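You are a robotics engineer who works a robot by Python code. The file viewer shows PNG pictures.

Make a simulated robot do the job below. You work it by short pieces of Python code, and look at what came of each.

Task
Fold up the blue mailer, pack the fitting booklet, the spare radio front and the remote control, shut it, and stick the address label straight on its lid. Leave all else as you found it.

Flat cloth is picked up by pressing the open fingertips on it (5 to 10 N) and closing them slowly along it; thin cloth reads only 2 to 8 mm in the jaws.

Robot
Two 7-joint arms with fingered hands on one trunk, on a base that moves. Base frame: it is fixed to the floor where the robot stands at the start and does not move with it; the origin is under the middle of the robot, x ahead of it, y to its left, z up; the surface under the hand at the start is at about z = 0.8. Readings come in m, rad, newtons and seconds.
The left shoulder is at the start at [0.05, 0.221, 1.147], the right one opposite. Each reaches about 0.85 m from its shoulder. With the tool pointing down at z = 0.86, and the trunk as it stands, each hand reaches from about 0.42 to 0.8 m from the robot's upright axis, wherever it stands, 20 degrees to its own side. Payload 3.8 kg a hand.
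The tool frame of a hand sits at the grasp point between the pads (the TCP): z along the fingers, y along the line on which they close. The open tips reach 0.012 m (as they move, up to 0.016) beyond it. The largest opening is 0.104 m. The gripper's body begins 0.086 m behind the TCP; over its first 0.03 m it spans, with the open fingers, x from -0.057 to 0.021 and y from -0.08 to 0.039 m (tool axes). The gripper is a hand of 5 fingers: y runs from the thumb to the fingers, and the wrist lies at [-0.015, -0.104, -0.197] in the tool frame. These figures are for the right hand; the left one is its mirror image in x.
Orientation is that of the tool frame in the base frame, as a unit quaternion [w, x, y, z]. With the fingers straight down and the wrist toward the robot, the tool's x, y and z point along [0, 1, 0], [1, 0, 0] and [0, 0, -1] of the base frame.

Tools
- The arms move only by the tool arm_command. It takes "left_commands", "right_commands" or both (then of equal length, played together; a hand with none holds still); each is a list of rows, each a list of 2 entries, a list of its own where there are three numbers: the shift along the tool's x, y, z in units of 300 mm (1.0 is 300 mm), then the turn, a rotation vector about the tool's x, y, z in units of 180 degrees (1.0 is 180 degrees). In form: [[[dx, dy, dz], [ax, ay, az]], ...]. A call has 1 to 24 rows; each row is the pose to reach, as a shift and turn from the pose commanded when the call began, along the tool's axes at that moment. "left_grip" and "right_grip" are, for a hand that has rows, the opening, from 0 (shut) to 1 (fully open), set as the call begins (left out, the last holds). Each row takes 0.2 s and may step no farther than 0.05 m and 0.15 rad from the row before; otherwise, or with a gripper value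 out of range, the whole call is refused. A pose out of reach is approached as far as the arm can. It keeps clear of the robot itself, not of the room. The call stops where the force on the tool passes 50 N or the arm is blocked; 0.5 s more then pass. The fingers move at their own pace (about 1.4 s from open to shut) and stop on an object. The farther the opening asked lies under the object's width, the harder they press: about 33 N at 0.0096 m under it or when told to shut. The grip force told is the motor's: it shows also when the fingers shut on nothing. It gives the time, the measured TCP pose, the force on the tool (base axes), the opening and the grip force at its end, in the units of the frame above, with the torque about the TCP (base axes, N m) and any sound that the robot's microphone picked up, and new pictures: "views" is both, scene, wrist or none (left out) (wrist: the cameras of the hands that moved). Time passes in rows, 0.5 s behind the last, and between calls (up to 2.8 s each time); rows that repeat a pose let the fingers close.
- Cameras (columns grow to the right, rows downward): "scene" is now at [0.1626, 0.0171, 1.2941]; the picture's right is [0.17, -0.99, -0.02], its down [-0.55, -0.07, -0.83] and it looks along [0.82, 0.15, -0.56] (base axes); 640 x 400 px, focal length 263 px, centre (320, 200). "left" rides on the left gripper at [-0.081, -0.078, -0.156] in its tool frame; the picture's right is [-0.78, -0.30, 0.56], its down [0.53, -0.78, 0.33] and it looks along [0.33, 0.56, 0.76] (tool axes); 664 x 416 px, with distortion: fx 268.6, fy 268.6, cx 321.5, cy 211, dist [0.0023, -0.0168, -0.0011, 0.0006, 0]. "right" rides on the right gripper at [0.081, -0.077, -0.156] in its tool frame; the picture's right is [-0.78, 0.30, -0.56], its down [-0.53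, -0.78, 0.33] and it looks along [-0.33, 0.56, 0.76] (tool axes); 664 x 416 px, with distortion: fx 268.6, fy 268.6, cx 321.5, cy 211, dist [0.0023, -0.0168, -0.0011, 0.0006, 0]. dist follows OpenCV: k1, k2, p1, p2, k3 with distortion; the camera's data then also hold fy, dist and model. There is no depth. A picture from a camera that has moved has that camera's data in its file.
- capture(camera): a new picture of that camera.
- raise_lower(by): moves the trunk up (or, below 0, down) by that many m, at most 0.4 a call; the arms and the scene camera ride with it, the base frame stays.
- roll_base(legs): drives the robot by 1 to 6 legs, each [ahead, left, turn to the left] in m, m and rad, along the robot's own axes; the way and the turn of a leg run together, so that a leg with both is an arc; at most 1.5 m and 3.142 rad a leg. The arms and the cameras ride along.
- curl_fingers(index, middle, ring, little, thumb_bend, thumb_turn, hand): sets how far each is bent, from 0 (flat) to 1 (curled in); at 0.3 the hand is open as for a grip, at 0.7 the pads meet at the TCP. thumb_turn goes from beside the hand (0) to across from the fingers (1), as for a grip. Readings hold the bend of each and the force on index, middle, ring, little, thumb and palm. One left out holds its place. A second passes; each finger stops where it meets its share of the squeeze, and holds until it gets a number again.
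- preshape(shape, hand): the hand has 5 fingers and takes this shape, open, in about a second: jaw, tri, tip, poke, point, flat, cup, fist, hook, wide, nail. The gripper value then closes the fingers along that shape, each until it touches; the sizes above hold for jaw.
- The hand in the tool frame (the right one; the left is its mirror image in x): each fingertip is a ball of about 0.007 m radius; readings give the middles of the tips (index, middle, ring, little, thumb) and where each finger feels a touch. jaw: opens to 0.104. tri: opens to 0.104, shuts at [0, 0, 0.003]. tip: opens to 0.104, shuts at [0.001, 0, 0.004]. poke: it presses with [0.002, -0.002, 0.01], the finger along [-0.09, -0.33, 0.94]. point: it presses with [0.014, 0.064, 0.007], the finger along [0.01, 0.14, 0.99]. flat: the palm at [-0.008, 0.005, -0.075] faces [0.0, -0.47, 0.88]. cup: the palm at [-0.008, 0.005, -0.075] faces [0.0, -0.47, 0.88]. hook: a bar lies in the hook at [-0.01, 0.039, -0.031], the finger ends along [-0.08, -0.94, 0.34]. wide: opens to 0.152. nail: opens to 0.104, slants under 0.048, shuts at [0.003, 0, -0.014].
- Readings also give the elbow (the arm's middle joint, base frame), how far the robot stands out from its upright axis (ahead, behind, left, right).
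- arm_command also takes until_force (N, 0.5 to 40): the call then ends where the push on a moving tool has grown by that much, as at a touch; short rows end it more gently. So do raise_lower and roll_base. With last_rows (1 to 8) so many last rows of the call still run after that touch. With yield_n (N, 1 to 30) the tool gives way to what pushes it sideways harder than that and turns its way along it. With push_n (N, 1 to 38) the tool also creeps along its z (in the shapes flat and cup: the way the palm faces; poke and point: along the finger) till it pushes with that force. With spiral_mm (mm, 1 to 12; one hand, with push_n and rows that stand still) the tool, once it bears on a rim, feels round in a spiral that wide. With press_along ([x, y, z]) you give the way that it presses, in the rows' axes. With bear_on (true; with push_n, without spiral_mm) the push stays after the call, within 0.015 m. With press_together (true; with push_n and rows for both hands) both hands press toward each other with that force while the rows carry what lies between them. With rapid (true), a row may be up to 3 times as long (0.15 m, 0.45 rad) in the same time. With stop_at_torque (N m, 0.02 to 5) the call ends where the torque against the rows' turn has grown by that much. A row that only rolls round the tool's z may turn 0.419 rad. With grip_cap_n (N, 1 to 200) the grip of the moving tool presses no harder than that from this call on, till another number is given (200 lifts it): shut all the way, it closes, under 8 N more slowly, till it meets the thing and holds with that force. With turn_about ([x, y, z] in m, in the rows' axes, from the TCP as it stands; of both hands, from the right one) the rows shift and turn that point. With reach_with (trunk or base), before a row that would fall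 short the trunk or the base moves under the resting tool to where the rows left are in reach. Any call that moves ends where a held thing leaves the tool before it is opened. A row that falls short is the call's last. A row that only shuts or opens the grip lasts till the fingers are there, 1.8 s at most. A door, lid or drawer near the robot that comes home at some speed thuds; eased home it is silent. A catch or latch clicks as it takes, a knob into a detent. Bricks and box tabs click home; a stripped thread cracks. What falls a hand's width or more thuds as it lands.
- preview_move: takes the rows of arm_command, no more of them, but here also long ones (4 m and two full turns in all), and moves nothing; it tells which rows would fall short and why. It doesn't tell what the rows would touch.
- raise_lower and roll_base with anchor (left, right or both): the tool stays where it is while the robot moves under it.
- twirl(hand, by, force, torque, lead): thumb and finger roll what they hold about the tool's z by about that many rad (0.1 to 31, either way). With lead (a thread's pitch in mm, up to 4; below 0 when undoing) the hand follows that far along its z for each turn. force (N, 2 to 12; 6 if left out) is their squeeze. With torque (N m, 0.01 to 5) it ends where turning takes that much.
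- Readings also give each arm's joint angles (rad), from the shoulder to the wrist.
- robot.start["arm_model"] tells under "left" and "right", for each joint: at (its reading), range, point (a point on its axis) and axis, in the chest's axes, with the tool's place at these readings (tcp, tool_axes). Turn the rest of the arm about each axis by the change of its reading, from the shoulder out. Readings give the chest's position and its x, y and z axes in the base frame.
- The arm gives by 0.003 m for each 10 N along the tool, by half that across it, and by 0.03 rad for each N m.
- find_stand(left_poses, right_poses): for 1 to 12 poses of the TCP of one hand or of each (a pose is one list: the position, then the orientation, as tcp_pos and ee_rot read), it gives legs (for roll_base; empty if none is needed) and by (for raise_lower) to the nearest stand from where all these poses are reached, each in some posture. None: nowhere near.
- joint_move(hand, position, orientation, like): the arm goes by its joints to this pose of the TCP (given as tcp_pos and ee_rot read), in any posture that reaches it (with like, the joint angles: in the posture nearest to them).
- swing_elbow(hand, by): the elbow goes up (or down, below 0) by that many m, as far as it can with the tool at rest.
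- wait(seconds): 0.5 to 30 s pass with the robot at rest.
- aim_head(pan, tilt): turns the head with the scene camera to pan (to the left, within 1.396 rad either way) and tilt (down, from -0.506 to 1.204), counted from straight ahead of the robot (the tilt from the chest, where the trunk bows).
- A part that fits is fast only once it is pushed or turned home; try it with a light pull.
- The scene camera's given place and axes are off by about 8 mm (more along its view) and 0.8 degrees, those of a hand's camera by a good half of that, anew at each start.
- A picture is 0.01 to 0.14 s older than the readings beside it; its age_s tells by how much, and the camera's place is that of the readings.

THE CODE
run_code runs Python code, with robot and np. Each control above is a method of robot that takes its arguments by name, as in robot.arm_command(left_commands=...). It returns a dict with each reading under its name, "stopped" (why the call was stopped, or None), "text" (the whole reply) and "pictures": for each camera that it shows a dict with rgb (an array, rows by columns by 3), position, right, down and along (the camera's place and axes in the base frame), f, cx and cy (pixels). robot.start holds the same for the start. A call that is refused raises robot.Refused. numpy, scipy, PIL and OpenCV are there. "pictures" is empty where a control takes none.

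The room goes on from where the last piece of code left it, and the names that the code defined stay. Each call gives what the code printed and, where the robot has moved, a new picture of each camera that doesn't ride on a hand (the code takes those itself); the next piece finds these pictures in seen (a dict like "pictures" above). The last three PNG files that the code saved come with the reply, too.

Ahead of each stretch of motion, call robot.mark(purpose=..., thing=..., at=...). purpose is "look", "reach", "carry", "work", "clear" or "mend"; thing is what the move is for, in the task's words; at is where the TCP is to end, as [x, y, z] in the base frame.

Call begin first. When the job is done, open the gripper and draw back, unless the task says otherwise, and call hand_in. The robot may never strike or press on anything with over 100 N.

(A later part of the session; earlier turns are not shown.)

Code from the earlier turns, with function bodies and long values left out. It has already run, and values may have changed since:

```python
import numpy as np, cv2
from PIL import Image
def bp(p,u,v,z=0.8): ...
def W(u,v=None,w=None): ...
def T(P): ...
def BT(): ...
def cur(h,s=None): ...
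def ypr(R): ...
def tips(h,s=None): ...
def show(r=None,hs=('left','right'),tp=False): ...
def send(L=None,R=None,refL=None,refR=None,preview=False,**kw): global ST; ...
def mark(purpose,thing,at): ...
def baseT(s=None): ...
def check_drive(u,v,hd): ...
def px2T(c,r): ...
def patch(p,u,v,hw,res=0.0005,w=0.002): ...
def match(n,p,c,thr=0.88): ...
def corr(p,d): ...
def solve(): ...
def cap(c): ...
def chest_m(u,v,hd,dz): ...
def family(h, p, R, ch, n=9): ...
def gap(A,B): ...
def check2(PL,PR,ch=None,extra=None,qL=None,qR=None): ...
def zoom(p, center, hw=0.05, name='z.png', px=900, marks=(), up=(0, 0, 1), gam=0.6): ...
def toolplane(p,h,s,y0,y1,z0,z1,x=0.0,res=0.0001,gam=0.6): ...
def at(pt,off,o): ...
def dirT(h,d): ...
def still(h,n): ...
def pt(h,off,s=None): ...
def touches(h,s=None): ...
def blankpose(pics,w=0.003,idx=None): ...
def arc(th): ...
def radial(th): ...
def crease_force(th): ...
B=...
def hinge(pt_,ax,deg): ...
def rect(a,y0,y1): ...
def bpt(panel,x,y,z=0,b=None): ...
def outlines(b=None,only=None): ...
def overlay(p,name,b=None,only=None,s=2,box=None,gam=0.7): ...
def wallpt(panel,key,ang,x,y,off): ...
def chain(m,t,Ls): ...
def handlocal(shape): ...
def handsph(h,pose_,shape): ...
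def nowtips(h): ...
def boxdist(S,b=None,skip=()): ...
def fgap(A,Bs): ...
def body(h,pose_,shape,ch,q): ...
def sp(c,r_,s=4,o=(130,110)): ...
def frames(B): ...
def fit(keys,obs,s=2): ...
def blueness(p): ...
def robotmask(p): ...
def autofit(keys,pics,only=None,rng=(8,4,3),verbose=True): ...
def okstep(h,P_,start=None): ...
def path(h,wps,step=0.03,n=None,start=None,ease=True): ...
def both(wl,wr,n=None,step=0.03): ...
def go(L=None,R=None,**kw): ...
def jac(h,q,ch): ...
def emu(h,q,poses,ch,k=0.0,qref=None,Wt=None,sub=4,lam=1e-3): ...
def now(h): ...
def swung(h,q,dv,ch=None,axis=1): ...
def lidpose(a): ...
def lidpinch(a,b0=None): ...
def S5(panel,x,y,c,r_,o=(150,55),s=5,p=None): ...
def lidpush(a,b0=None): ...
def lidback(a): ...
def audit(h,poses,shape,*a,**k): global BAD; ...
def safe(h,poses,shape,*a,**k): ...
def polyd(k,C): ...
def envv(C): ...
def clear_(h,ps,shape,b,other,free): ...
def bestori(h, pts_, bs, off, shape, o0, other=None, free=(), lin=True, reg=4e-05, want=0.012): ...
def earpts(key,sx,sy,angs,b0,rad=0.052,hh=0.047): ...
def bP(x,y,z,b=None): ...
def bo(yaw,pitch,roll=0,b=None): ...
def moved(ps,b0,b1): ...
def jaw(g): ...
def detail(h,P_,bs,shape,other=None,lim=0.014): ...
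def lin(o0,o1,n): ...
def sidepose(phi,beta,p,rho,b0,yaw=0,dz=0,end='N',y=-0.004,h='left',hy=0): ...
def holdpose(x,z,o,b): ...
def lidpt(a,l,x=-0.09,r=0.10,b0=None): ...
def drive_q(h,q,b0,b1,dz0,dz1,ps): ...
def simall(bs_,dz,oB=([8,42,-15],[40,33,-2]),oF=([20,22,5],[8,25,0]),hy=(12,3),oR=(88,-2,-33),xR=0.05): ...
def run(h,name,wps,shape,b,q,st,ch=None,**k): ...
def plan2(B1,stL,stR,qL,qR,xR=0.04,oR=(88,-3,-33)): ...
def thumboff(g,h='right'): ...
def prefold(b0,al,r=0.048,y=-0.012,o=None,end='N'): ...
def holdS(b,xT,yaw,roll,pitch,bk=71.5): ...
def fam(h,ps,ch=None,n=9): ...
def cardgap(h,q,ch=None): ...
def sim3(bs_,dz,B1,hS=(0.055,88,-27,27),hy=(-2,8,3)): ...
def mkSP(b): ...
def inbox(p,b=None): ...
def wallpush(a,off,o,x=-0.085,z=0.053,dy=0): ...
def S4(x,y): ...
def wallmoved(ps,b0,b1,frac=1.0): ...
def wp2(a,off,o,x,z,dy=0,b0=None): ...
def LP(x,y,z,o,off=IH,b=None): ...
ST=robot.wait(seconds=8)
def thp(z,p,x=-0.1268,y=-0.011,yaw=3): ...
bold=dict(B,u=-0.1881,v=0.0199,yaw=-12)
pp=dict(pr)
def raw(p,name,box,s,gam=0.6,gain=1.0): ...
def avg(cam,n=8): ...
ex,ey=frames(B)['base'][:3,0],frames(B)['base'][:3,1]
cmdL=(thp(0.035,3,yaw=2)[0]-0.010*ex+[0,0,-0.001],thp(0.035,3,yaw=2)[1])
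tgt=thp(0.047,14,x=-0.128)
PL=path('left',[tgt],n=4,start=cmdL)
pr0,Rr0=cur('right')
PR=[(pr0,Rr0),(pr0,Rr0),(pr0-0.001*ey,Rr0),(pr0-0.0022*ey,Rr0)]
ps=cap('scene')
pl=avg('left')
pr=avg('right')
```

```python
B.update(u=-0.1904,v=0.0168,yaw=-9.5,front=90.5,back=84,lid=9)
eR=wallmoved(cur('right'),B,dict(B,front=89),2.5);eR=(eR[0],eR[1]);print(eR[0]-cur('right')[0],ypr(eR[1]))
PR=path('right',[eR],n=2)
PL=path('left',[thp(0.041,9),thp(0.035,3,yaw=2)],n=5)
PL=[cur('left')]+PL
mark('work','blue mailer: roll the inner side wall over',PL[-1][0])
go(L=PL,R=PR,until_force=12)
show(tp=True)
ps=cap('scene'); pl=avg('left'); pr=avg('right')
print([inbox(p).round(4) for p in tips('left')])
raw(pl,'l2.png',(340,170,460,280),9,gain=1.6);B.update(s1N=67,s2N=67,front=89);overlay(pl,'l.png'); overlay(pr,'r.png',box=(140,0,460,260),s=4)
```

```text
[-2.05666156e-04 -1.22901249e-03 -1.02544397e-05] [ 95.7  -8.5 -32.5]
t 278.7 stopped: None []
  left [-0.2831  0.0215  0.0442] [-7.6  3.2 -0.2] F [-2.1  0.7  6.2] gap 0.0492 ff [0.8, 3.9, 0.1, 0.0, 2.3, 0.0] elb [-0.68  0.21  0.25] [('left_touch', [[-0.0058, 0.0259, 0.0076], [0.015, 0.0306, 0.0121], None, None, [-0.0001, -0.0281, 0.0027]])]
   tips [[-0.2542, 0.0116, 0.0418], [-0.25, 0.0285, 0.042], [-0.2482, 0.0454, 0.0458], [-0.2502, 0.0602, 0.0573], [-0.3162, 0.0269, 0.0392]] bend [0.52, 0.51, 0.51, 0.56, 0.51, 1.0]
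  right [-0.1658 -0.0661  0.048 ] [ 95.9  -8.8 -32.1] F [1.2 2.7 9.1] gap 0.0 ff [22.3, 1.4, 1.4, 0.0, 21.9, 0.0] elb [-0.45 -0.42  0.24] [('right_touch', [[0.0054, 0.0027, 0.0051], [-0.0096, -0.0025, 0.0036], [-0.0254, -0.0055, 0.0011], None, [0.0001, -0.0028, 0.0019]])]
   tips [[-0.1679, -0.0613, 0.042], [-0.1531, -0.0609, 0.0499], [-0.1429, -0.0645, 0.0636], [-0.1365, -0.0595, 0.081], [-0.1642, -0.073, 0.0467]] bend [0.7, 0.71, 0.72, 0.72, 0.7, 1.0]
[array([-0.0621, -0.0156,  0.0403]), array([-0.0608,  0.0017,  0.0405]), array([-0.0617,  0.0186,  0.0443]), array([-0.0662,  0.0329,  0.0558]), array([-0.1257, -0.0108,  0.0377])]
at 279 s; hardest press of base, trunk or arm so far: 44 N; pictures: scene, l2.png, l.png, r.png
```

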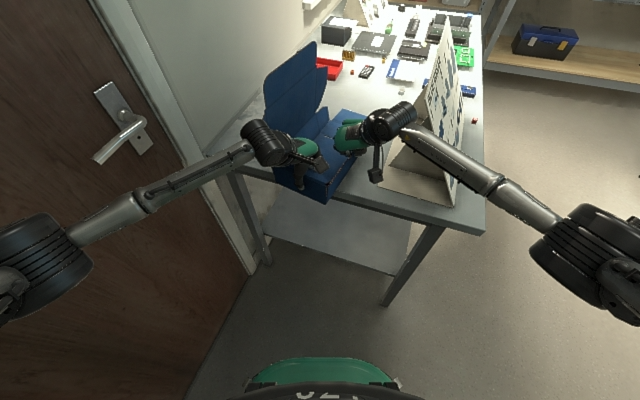

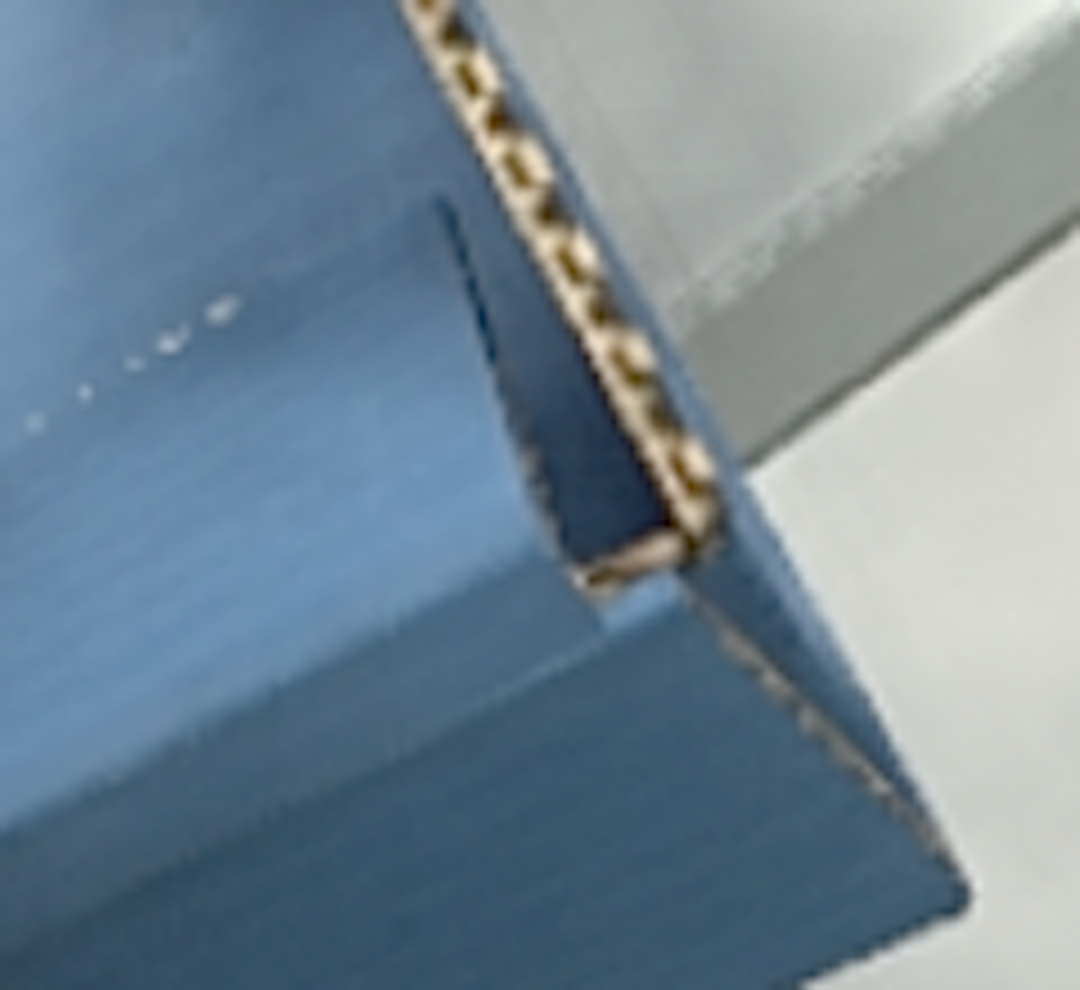

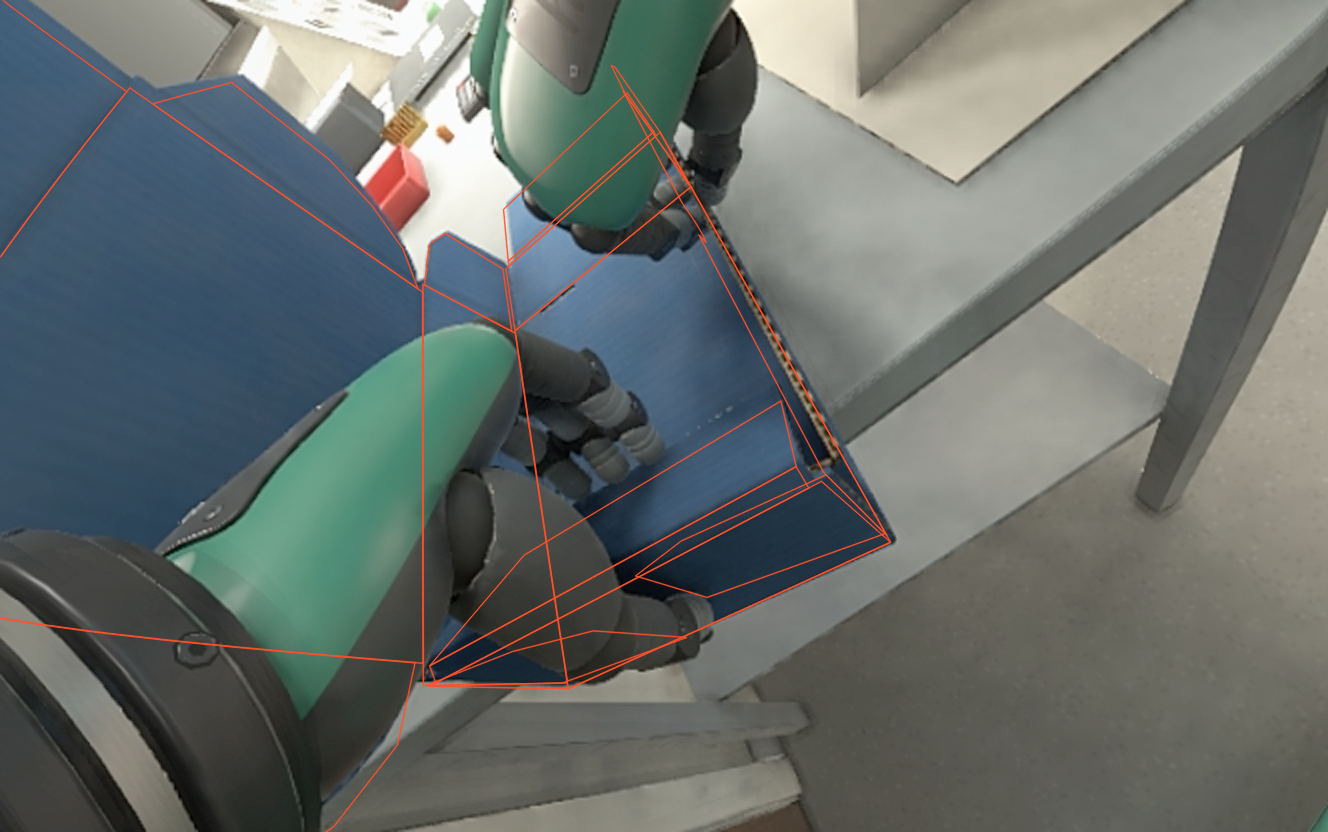

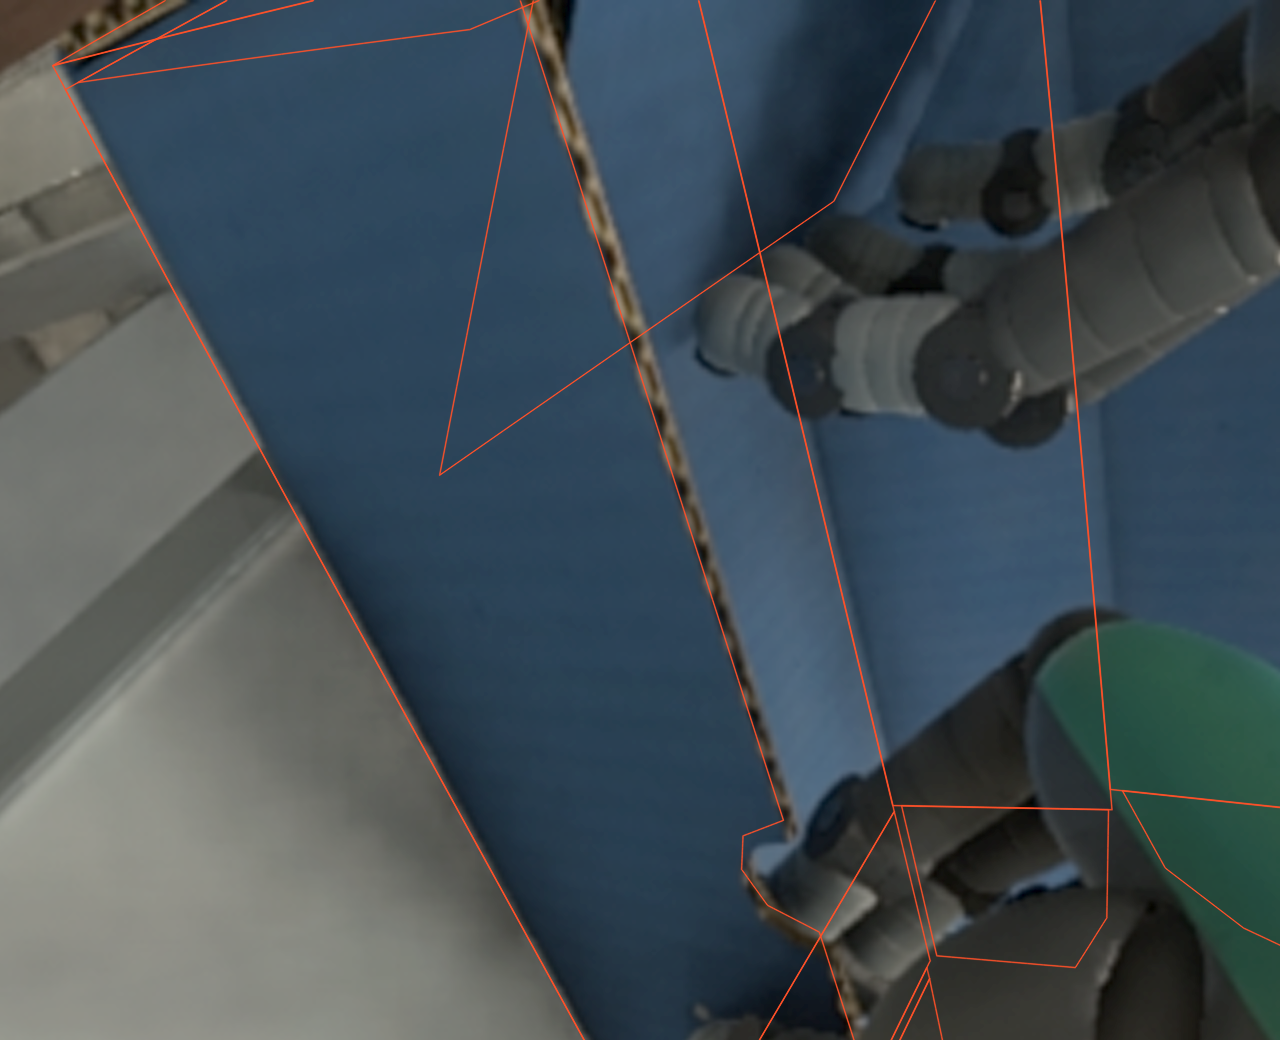

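```python
tgt=at(bP(-0.1135,-0.009,0.036),[0,0,0.003],bo(1,1,0))
PL=path('left',[tgt],n=4)
mark('work','blue mailer: press the inner side wall home',tgt[0])
go(L=PL+[PL[-1]]*2,left_grip=0.0,grip_cap_n=30,until_force=16)
show(tp=True);print([l for l in ST['text'].split('\n') if not l.startswith(('left_','right_'))])
ps=cap('scene'); pl=avg('left'); pr=avg('right')
print([inbox(p).round(4) for p in tips('left')])
raw(pl,'l2.png',(330,150,460,280),8,gain=1.6);B.update(s1N=88,s2N=88,front=88);overlay(pl,'l.png'); overlay(pr,'r.png',box=(140,0,460,260),s=4)
```

```text
t 280.2 stopped: None []
  left [-0.2998  0.0219  0.0449] [-8.7  2.   0.1] F [11.3 -4.8  7.6] gap 0.0483 ff [5.6, 7.8, 0.2, 0.0, 0.6, 0.1] elb [-0.69  0.22  0.25] [('left_mean force', [7.03, -9.62, 7.52]), ('left_touch', [[-0.007, 0.0308, 0.0069], [0.0109, 0.0356, 0.0122], [0.0271, 0.0274, 0.0055], None, [0.0004, -0.0191, 0.0031]])]
   tips [[-0.2668, 0.0098, 0.0426], [-0.2631, 0.027, 0.0426], [-0.2644, 0.044, 0.0462], [-0.2659, 0.0598, 0.0575], [-0.325, 0.0258, 0.0408]] bend [0.49, 0.48, 0.51, 0.56, 0.55, 1.0]
  right [-0.1689 -0.0648  0.0489] [ 95.8  -8.3 -32.2] F [-5.3  2.6  9.1] gap 0.0 ff [22.2, 1.9, 2.0, 0.0, 22.8, 0.1] elb [-0.45 -0.42  0.25] [('right_mean force', [-3.84, 5.71, 9.8]), ('right_touch', [[0.0057, 0.0019, 0.0048], [-0.0095, -0.0019, 0.0051], [-0.026, -0.0064, 0.0005], None, [-0.0007, -0.0036, 0.002]])]
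   tips [[-0.171, -0.06, 0.0429], [-0.1562, -0.0595, 0.0508], [-0.146, -0.0633, 0.0646], [-0.1397, -0.0583, 0.082], [-0.1672, -0.0717, 0.0475]] bend [0.7, 0.71, 0.72, 0.72, 0.7, 1.0]
['t: 280.2', "left joints allow a turn about the tool's z of: [1.745, -1.92]", 'trunk travel left (down, up): [-0.285, 0.171]', 'robot x, y, heading: [-0.0917, 0.2368, -0.193]', 'stands out: [0.674, 0.352, 0.433, 0.403]', 'chest position: [-0.0991, 0.2355, 1.2139]', 'chest axes: [[0.978, -0.1937, -0.0774], [0.1943, 0.9809, 0.0003], [0.0758, -0.0154, 0.997]]', 'head pan, tilt: [0.0, 0.85]', 'hardest press of base, trunk or arm so far: 44 N', 'stops so far: 1']
[array([-0.0742, -0.0195,  0.0411]), array([-0.0734, -0.0019,  0.0411]), array([-0.0775,  0.0146,  0.0447]), array([-0.0815,  0.03  ,  0.056 ]), array([-0.1342, -0.0133,  0.0393])]
at 280 s; hardest press of base, trunk or arm so far: 44 N; pictures: scene, l2.png, l.png, r.png
```

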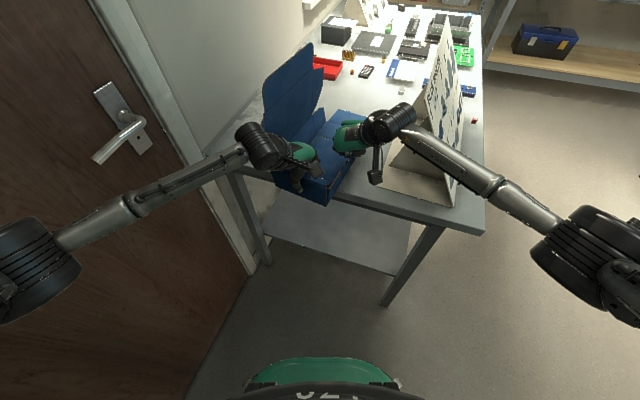

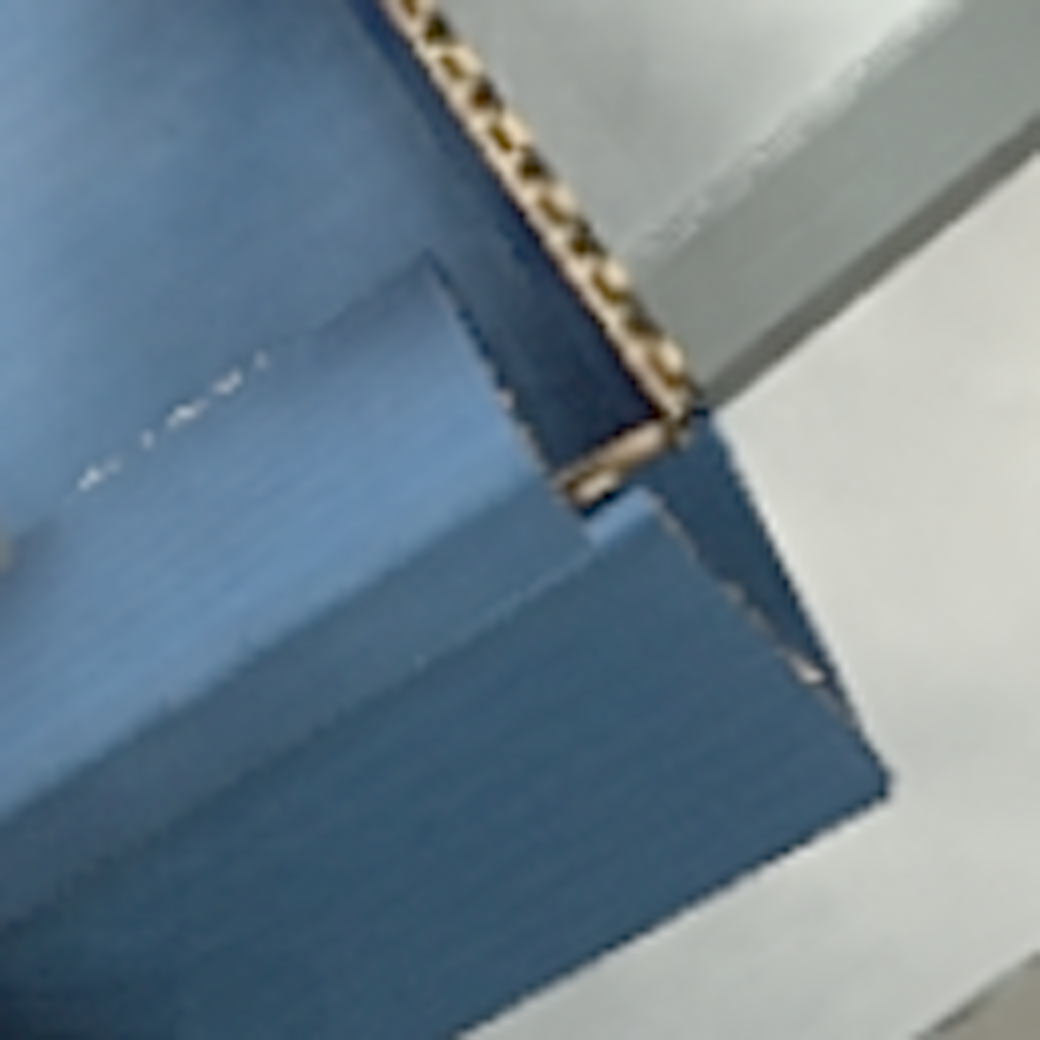

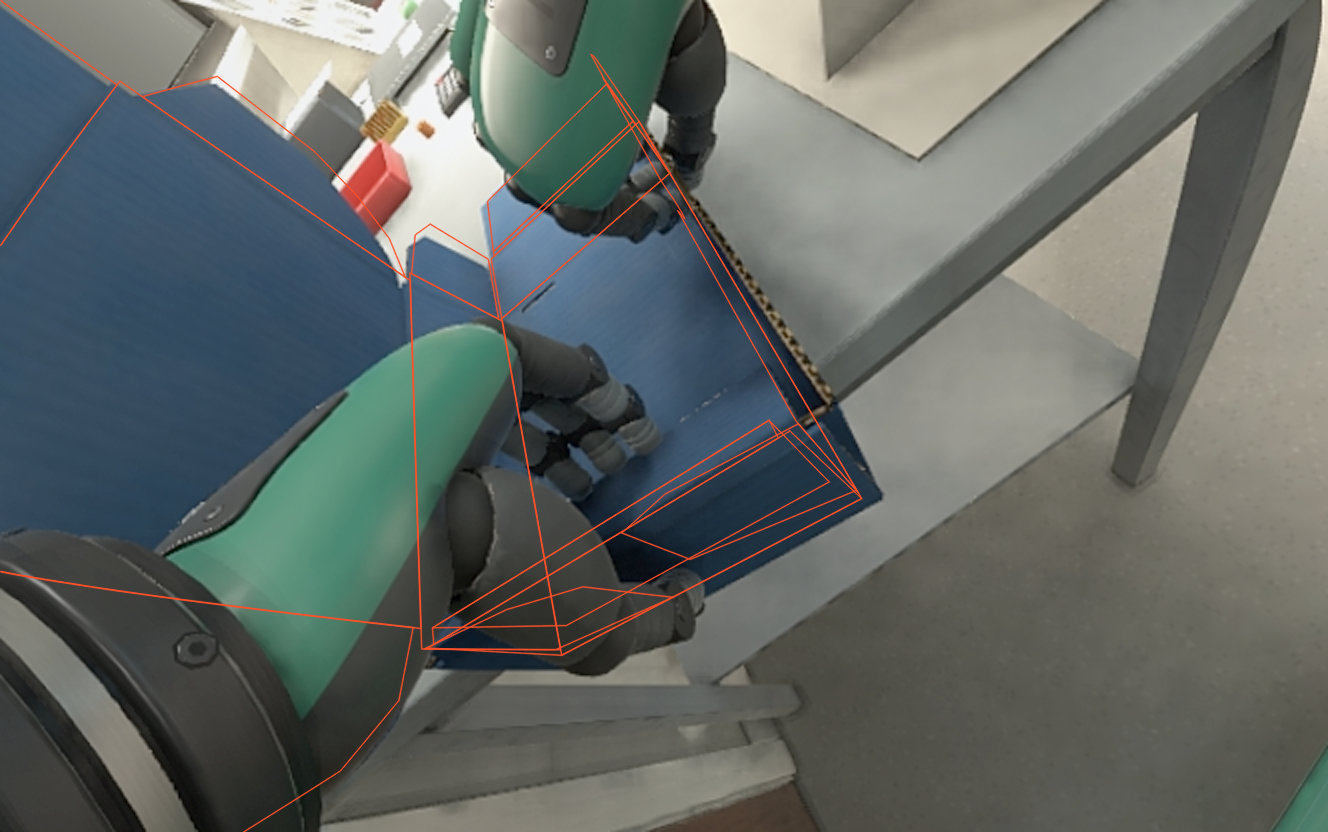

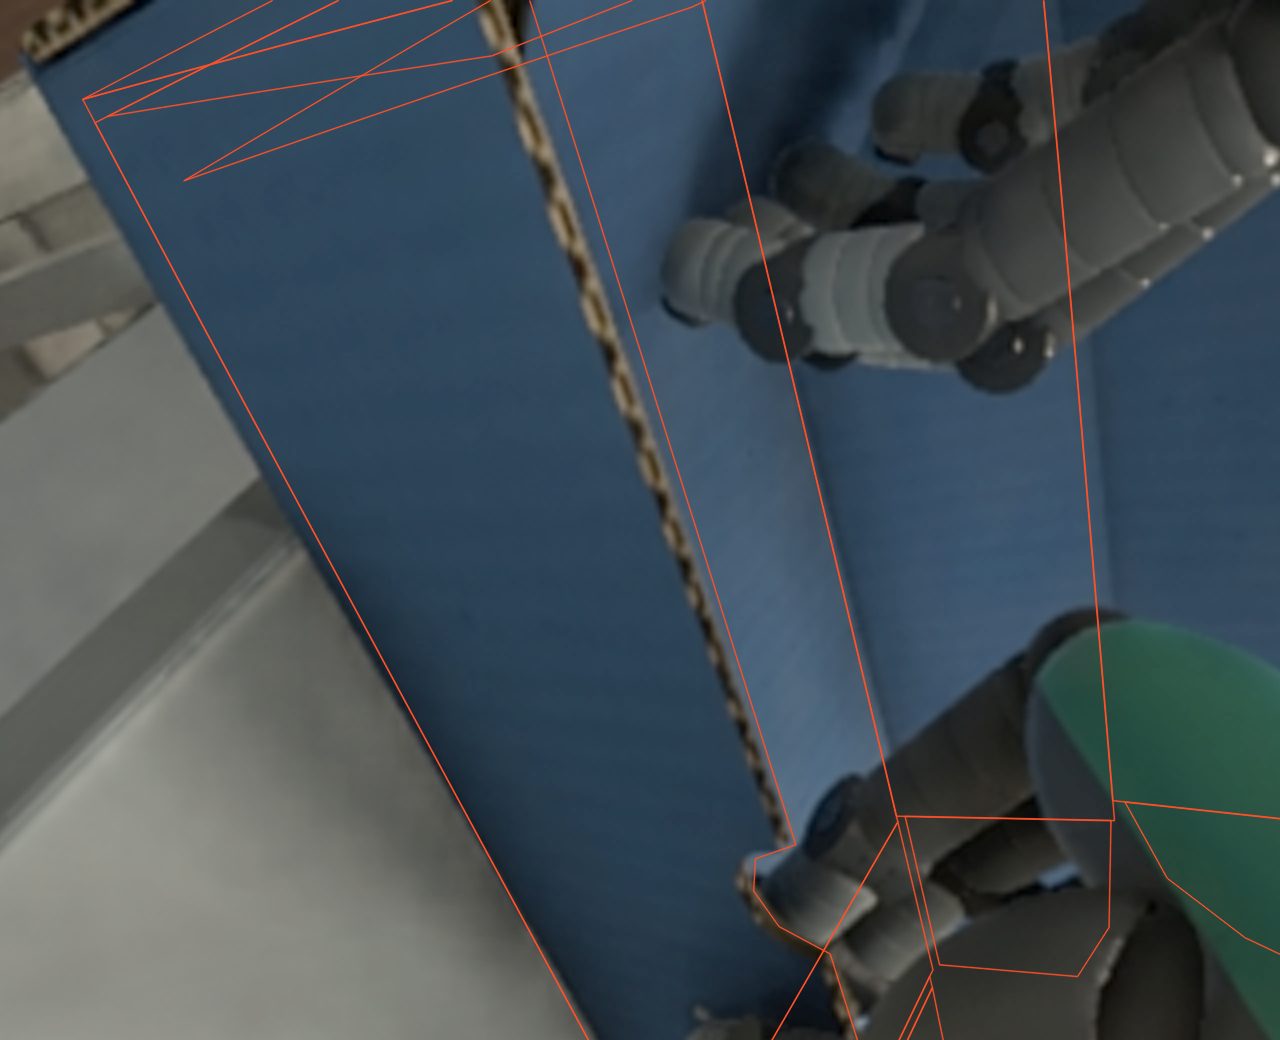

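```python
print(ST['left_gripper_force'],ST['right_gripper_force'])
Bkeep=dict(B)
B.update(u=-0.196,v=0.015,yaw=-8,front=84,s1N=67,s2N=67,sN=87)
autofit(['u','v','yaw','front','back','lid'],[ps,pl,pr],only=('base','front','back','lid','tuck','eFF','eBF','wF','sF'),rng=(6,3,2))
print([inbox(p).round(4) for p in tips('left')],[inbox(p).round(4) for p in tips('right')])
overlay(ps,'s.png',box=(220,20,400,220),s=5);overlay(pl,'l.png'); overlay(pr,'r.png')
```

```text
5.5 23.5
{'u': -0.1966, 'v': 0.0177, 'yaw': -7.2, 'front': 84.3, 'back': 85.6, 'lid': 8.1} n [106, 42, 55] med 0.41
[array([-0.0687, -0.0166,  0.0411]), array([-0.0671,  0.001 ,  0.0411]), array([-0.0706,  0.0177,  0.0447]), array([-0.074 ,  0.0332,  0.056 ]), array([-0.1283, -0.008 ,  0.0393])] [array([ 0.0352, -0.0738,  0.0414]), array([ 0.0498, -0.0715,  0.0493]), array([ 0.0604, -0.0739,  0.0631]), array([ 0.066 , -0.0683,  0.0805]), array([ 0.0403, -0.085 ,  0.046 ])]
at 280 s; hardest press of base, trunk or arm so far: 44 N; pictures: s.png, l.png, r.png
```

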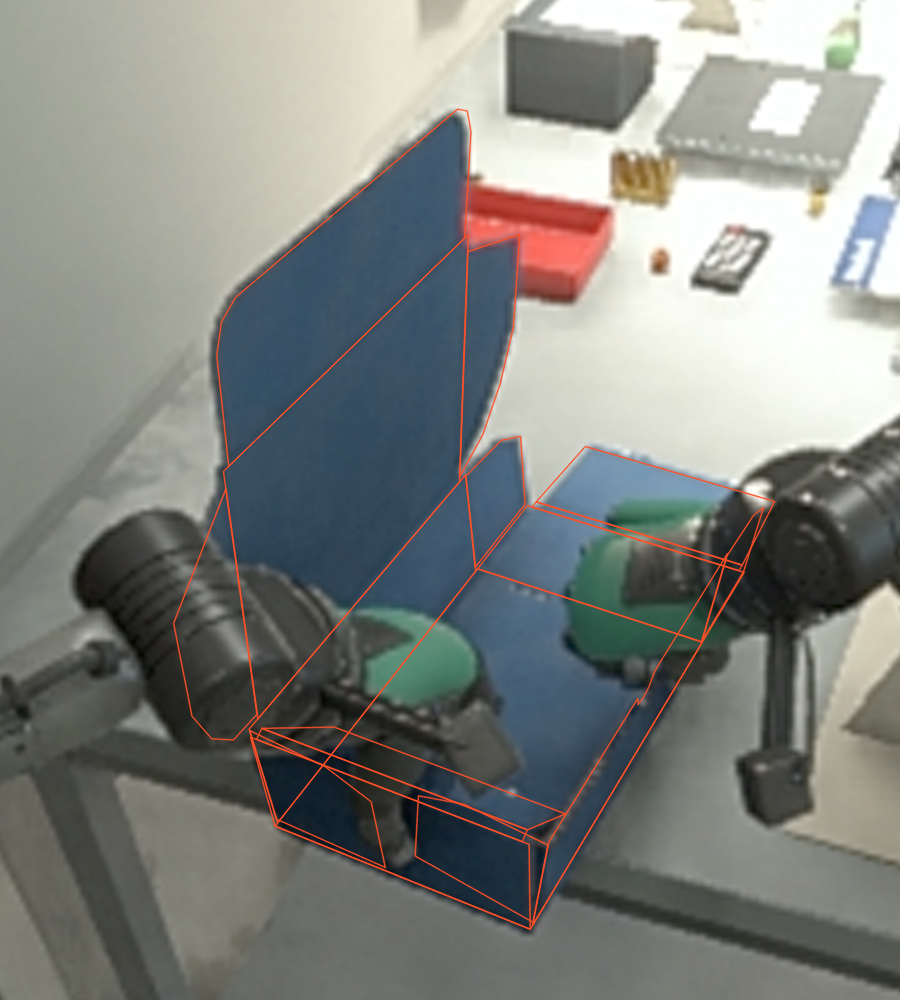

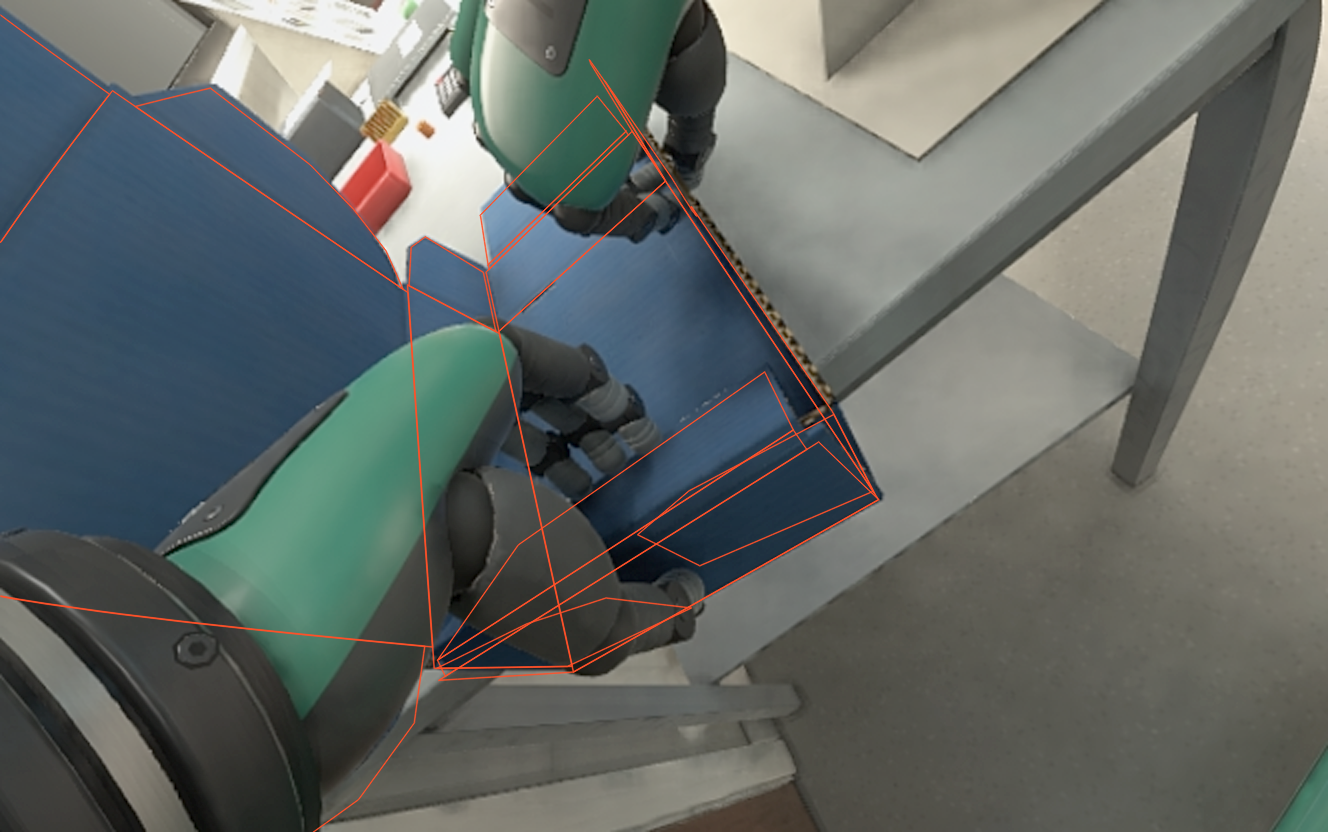

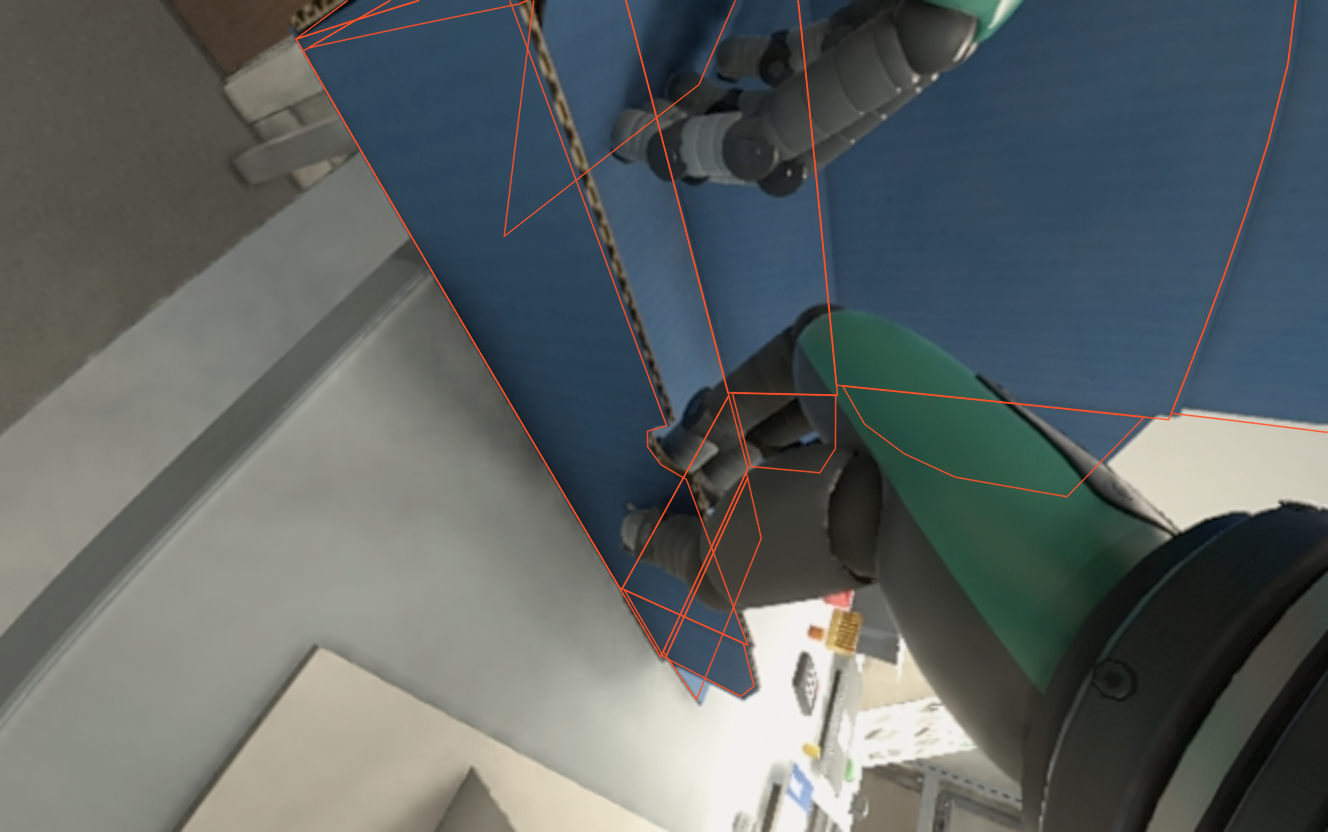

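```python
cmdL=tgt
B.update(u=-0.195)
ex,ey=frames(B)['base'][:3,0],frames(B)['base'][:3,1]
def thg(z,p,g,x=-0.1265,y=-0.010,yaw=1):
    return at(bP(x,y,z),np.array([0.0005,-(0.0075+0.054*g),0.003]),bo(yaw,p,0))
g1=0.28
t1=thg(0.058,12,g1,x=-0.127)
m1=thg(0.05,8,0.45,x=-0.127)
PL=path('left',[m1,t1],n=4,start=cmdL)
pr0,Rr0=cur('right')
PR=[(pr0,Rr0),(pr0,Rr0),(pr0+0.0015*ey,Rr0),(pr0+0.003*ey,Rr0)]
mark('mend','blue mailer: take a narrower hold over the side wall',t1[0])
send(L=PL+[PL[-1]],R=PR,refL=cmdL,left_grip=g1)
show(tp=True);print(t1[0],ST['left_gripper_force'])
ps=cap('scene'); pl=avg('left'); pr=avg('right')
B.update(s1N=61,s2N=61,front=88,sN=90)
autofit(['u','v','yaw','front','back','lid'],[ps,pl,pr],only=('base','front','back','lid','tuck','eFF','eBF','wF','sF'),rng=(4,3,2))
print([inbox(p).round(4) for p in tips('left')])
raw(pl,'l2.png',(340,160,470,290),8,gain=1.6);overlay(pl,'l.png'); overlay(pr,'r.png',box=(140,0,460,260),s=4)
```

```text
t 281.8 stopped: None []
  left [-0.2997  0.0195  0.0661] [-6.  11.7 -0.2] F [-1.6 -0.4  0.5] gap 0.0304 ff [1.3, 0.6, 0.0, 0.0, 3.4, 0.1] elb [-0.72  0.23  0.24] [('left_touch', [[-0.0062, 0.0157, 0.0063], [0.0149, 0.0197, 0.011], None, None, [0.0014, -0.015, 0.0034]])]
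   tips [[-0.2806, 0.0116, 0.0686], [-0.2765, 0.0281, 0.0677], [-0.2703, 0.0437, 0.0716], [-0.2771, 0.0595, 0.0815], [-0.3195, 0.0231, 0.0602]] bend [0.61, 0.59, 0.55, 0.61, 0.59, 1.0]
  right [-0.1676 -0.0629  0.0467] [ 95.8  -8.7 -32.4] F [-1.5  0.3  9.3] gap 0.0 ff [19.3, 2.3, 1.7, 0.1, 22.7, 0.0] elb [-0.45 -0.42  0.25] [('right_touch', [[0.0058, 0.0017, 0.0037], [-0.0099, -0.0015, 0.0032], [-0.0263, -0.0051, 0.0018], None, [-0.0006, -0.003, 0.003]])]
   tips [[-0.1692, -0.0586, 0.0401], [-0.1561, -0.0582, 0.0486], [-0.144, -0.0602, 0.0612], [-0.1385, -0.0563, 0.0799], [-0.166, -0.0698, 0.0454]] bend [0.7, 0.71, 0.72, 0.72, 0.7, 1.0]
[-0.30093014  0.0208151   0.06713741] 7.6
{'u': -0.1948, 'v': 0.0152, 'yaw': -7.5, 'front': 90.1, 'back': 85.8, 'lid': 7.5} n [102, 59, 65] med 0.36
[array([-0.0845, -0.0148,  0.0671]), array([-0.0826,  0.0021,  0.0662]), array([-0.0785,  0.0183,  0.0701]), array([-0.0873,  0.0332,  0.08  ]), array([-0.1246, -0.0085,  0.0587])]
at 282 s; hardest press of base, trunk or arm so far: 44 N; pictures: scene, l2.png, l.png, r.png
```

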